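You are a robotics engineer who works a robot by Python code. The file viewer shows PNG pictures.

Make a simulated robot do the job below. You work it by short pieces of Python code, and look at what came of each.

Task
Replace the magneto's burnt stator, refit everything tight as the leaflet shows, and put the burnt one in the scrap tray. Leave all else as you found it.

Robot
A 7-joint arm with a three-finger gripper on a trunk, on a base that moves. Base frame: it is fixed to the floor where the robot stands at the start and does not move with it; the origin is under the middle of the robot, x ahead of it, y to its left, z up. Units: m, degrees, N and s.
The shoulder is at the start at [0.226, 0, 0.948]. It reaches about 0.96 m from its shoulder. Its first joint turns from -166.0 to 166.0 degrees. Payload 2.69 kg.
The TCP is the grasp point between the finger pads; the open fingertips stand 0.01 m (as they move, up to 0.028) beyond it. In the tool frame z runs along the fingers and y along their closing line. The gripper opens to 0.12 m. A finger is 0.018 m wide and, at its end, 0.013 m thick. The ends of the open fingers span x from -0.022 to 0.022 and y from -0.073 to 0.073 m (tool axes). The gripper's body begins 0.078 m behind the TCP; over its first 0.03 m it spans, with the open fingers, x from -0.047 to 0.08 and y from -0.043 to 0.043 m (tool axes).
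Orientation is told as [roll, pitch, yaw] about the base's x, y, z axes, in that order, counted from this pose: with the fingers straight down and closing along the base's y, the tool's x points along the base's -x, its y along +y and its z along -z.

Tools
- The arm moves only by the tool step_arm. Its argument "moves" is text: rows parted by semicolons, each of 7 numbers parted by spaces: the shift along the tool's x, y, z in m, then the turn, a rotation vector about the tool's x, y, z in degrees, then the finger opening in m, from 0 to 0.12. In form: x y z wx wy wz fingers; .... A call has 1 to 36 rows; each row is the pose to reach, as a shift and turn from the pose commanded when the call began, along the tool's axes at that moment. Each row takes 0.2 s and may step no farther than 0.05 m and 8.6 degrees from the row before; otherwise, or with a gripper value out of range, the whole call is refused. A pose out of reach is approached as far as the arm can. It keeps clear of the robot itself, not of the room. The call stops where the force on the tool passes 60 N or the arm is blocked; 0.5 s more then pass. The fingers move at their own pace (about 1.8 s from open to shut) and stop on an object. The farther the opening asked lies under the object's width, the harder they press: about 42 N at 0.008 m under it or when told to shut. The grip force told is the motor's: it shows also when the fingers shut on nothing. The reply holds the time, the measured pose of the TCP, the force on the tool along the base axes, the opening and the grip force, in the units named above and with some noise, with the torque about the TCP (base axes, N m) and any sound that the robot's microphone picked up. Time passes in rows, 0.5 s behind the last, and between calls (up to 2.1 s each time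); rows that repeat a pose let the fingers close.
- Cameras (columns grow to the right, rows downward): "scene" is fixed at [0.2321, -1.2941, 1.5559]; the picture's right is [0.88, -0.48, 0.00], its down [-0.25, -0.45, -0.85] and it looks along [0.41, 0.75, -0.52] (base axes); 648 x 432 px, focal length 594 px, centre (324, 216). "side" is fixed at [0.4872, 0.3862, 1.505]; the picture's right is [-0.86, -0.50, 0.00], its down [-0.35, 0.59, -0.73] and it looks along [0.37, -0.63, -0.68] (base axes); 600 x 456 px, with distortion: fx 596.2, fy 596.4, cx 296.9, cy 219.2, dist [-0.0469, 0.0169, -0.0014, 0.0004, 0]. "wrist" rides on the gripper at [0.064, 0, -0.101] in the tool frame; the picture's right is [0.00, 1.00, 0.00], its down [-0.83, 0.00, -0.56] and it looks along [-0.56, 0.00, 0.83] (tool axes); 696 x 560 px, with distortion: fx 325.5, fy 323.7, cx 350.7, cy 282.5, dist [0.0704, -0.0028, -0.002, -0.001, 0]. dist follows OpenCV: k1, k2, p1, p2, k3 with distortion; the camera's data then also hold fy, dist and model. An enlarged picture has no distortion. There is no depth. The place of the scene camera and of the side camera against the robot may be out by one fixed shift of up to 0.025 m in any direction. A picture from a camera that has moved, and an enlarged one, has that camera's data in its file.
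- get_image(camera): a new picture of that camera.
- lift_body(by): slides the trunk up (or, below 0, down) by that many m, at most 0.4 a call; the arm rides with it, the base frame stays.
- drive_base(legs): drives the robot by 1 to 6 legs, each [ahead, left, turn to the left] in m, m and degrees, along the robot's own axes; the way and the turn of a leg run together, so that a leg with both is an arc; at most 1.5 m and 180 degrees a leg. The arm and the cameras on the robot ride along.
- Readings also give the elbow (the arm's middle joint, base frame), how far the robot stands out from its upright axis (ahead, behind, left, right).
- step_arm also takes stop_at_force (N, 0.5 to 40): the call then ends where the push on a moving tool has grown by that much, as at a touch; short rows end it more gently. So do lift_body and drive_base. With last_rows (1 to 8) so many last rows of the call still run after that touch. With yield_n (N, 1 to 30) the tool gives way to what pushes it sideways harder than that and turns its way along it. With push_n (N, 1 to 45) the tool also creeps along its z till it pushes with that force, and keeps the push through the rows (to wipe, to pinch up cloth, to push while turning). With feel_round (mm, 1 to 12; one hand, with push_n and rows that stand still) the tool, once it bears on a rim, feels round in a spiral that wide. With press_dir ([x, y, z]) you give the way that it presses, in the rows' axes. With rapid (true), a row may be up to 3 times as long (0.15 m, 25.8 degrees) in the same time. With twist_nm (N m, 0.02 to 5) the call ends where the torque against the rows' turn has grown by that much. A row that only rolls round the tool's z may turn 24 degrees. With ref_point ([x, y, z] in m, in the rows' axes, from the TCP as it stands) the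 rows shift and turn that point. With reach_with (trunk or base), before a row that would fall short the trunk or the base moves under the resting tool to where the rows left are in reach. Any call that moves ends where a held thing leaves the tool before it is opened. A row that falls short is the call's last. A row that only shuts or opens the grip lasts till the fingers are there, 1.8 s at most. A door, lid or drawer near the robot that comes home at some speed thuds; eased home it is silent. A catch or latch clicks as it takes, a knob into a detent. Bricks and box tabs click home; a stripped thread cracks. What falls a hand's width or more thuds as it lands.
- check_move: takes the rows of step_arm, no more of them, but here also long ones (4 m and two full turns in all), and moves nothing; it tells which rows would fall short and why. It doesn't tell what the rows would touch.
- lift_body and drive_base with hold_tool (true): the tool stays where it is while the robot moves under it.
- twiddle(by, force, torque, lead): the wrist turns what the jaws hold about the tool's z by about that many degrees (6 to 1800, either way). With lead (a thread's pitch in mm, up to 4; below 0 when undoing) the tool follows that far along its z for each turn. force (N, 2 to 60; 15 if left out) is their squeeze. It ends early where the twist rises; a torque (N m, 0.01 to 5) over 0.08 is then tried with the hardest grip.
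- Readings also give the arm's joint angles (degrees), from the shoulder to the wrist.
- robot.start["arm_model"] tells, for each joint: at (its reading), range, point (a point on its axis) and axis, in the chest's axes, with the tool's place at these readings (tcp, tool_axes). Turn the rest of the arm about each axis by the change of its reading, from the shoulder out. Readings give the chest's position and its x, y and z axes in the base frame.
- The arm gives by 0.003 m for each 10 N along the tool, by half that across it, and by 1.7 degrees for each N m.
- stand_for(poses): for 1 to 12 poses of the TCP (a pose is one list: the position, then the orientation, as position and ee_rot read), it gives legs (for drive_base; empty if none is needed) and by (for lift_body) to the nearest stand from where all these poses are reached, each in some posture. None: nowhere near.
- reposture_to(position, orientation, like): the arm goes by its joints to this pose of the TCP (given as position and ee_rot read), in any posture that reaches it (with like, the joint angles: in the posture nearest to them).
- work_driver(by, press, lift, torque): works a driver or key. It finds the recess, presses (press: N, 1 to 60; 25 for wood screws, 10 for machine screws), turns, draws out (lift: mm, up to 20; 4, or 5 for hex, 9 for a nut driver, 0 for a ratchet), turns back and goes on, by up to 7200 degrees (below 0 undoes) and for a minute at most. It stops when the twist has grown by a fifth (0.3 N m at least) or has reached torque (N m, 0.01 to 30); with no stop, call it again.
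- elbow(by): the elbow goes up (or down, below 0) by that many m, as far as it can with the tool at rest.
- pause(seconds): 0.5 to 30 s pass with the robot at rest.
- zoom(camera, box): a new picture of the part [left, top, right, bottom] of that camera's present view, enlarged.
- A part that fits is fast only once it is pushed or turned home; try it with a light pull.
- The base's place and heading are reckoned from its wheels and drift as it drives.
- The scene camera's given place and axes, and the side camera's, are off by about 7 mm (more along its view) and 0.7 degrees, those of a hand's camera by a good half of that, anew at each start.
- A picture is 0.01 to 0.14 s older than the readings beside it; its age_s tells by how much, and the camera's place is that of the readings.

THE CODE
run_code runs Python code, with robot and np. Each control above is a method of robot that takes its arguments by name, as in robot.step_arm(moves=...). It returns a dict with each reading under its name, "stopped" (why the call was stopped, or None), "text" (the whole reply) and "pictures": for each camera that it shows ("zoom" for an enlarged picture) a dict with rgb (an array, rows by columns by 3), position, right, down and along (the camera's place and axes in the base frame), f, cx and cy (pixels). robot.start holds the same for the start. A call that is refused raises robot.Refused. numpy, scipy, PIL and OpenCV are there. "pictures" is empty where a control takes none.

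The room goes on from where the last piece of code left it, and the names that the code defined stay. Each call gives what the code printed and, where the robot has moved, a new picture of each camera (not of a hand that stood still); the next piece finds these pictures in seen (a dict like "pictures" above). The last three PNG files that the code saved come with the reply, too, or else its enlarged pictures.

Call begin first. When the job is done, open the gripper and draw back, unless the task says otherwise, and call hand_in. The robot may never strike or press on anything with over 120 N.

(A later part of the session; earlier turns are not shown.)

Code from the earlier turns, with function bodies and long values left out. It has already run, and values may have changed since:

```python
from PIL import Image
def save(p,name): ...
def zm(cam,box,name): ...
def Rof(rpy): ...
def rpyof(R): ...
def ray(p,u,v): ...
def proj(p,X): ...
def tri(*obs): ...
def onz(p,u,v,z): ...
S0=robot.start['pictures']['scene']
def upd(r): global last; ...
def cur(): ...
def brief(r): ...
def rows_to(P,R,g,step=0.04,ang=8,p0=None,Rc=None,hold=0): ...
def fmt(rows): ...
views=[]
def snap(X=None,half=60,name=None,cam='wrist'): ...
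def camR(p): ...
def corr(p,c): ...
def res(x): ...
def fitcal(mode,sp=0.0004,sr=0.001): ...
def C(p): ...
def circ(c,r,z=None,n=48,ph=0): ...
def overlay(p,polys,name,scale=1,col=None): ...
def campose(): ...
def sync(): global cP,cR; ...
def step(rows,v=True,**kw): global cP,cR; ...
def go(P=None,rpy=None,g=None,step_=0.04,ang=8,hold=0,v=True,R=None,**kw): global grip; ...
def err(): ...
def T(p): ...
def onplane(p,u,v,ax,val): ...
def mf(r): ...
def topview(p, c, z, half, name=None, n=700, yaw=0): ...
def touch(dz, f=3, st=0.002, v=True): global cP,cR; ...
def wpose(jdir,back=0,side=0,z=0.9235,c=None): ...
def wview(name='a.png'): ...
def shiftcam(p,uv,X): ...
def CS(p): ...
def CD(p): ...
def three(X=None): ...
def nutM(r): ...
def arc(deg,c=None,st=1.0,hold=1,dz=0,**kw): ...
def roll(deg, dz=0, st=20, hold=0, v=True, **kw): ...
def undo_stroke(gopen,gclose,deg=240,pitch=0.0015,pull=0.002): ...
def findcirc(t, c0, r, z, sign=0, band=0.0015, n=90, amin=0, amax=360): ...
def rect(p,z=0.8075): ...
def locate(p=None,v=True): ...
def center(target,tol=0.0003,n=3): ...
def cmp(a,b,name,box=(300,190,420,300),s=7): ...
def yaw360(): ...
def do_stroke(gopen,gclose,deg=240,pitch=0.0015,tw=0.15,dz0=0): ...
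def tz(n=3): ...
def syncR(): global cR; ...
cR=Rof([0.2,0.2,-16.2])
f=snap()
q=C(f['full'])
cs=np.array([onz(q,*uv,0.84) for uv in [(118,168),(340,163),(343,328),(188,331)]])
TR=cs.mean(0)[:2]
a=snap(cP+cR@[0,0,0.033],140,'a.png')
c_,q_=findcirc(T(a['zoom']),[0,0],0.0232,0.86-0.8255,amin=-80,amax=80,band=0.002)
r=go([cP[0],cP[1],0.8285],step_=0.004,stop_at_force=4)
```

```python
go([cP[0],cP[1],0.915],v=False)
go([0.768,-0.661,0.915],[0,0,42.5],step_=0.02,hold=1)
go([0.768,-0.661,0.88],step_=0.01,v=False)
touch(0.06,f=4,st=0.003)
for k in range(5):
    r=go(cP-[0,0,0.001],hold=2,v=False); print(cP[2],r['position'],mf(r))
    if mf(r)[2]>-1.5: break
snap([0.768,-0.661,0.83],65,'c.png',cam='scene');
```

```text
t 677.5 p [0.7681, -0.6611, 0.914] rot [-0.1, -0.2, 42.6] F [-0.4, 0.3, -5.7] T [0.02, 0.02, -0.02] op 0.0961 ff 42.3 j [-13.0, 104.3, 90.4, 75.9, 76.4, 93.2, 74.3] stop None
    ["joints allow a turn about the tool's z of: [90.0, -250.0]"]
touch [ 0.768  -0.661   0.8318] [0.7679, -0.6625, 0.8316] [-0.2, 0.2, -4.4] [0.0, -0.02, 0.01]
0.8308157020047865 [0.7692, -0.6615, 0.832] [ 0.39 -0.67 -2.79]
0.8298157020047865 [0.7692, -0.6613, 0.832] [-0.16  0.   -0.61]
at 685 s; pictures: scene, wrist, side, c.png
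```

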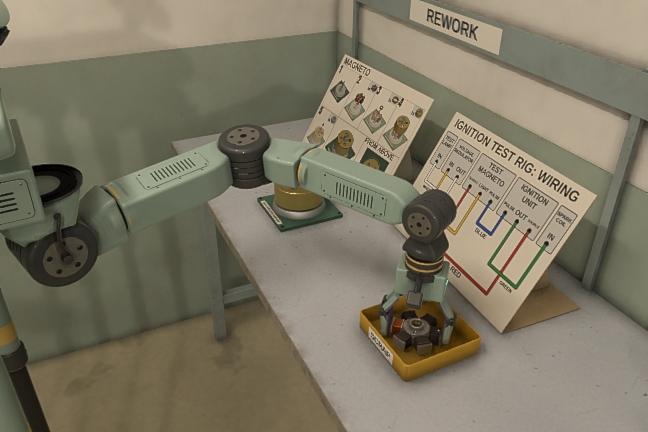

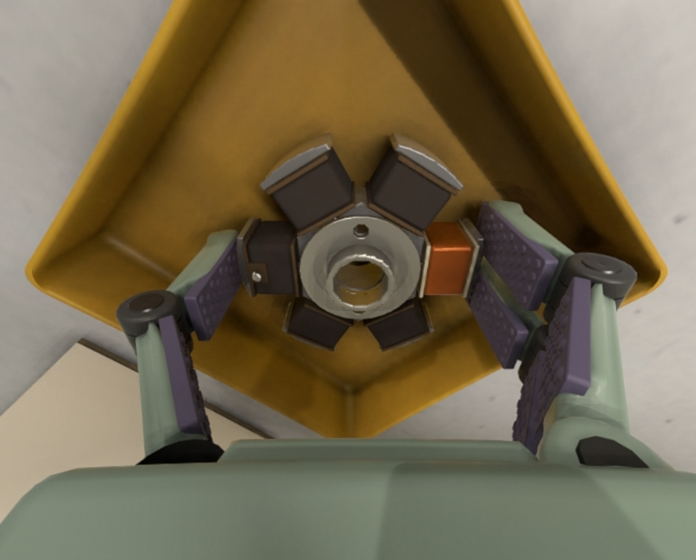

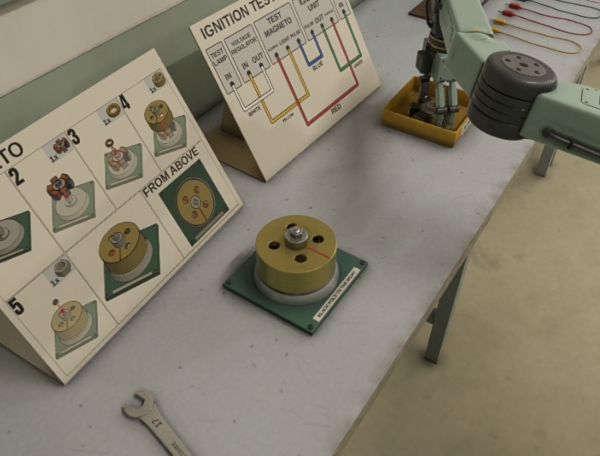

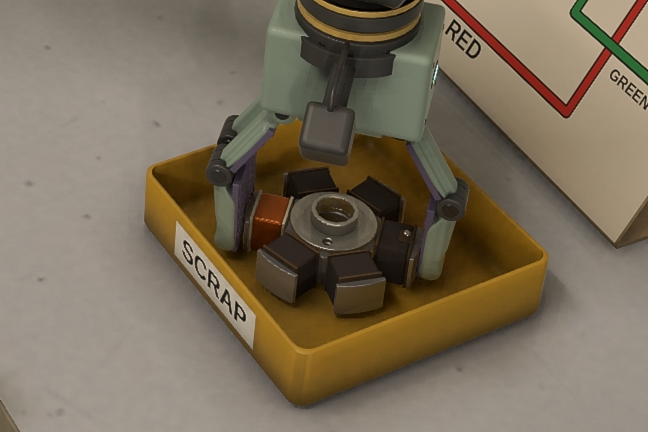

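```python
go(g=0.108,hold=2,v=False)
go([cP[0],cP[1],0.92],step_=0.01,stop_at_force=5)
go([cP[0],cP[1],1.0],g=0.12,v=False)
go([0.50,-0.60,1.02],[0,0,0],hold=2)
upd(robot.pause(seconds=2))
zm('scene',[195,135,345,235],'a.png'); zm('scene',[345,275,495,385],'b.png')
now=robot.get_image(camera='scene')['pictures']['scene']
A_=np.asarray(S0['rgb']).astype(float).mean(2);B_=np.asarray(now['rgb']).astype(float).mean(2)
Image.fromarray(np.stack([A_,B_,B_],-1).astype(np.uint8)).resize((1296,864),Image.BICUBIC).save('c.png')
```

```text
t 690.4 p [0.7691, -0.6616, 0.9196] rot [-0.1, -0.3, 42.6] F [-0.5, -0.6, -0.9] T [0.02, 0.01, 0.0] op 0.1086 ff 0.0 j [-12.9, 104.6, 90.1, 75.4, 76.1, 93.7, 74.6] stop None
    ["joints allow a turn about the tool's z of: [90.0, -250.0]"]
t 693.5 p [0.498, -0.6004, 1.0192] rot [0.2, -0.1, 0.5] F [0.0, 0.3, -0.3] T [0.02, -0.03, 0.04] op 0.1197 ff 0.1 j [-32.3, 110.1, 62.1, 123.2, 57.6, 100.5, 80.8] stop None
    ['mean force: [-1.27, 0.51, 0.49]', "joints allow a turn about the tool's z of: [100.0, -260.0]"]
at 695 s; pictures: scene, wrist, side, a.png, b.png, c.png
```

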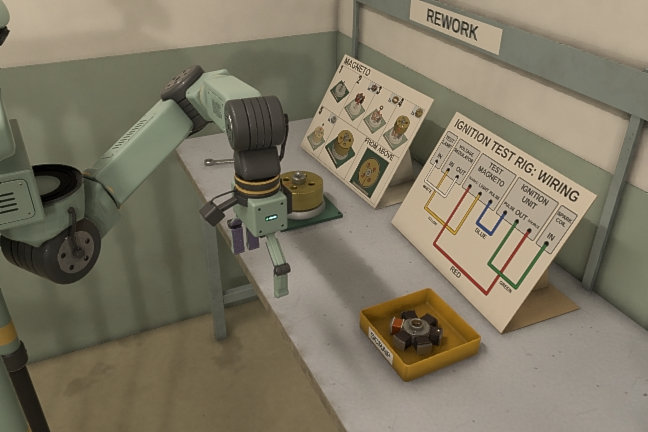

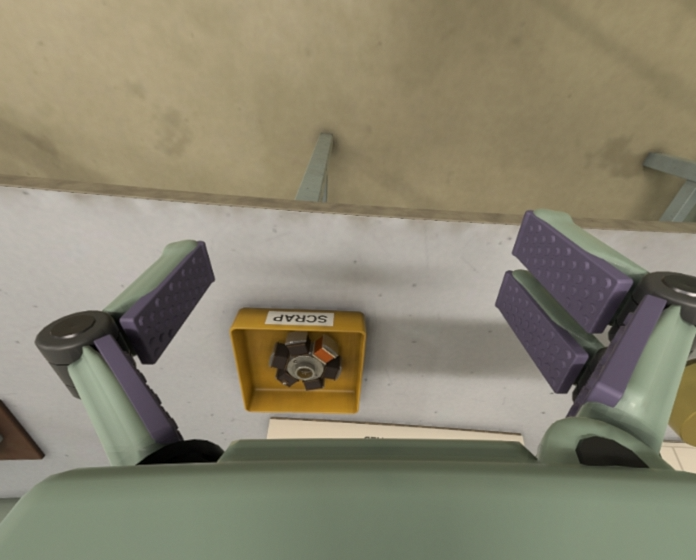

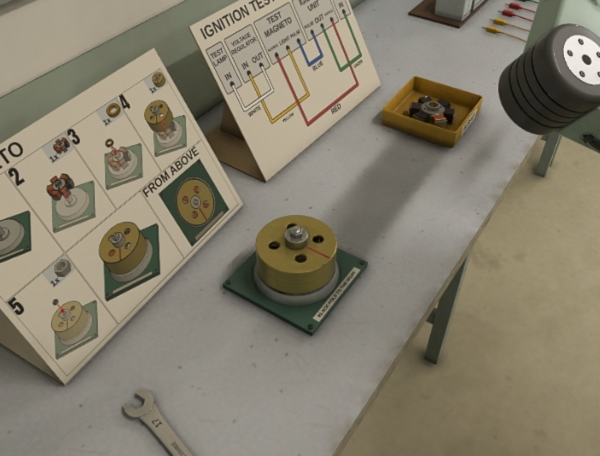

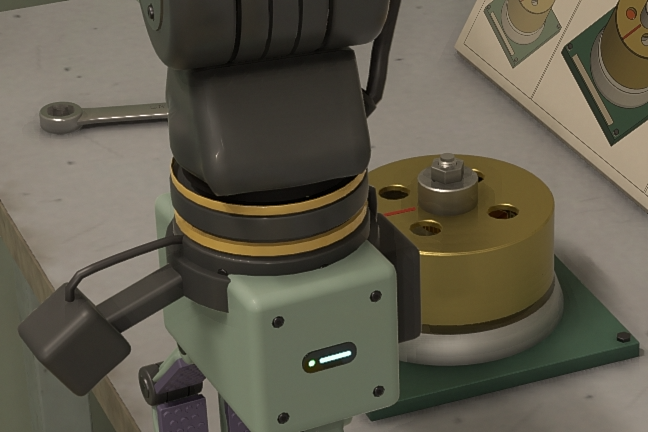

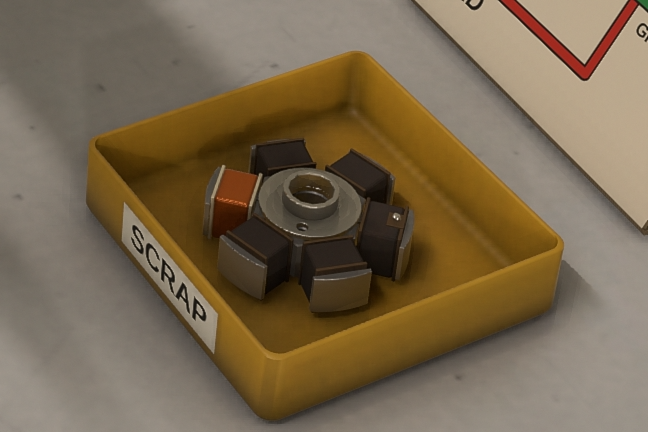

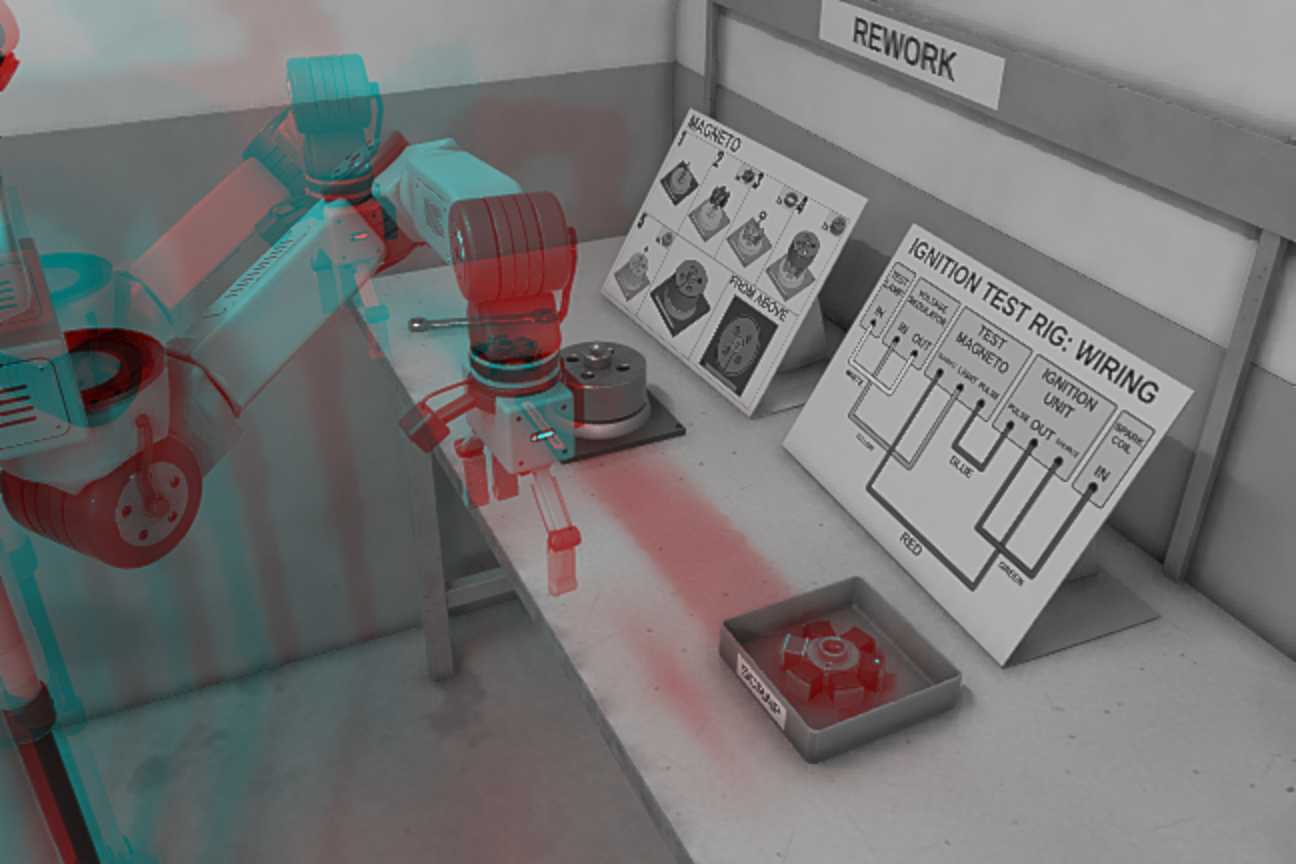

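Request:
hand_in()

```text
Handed in.
```

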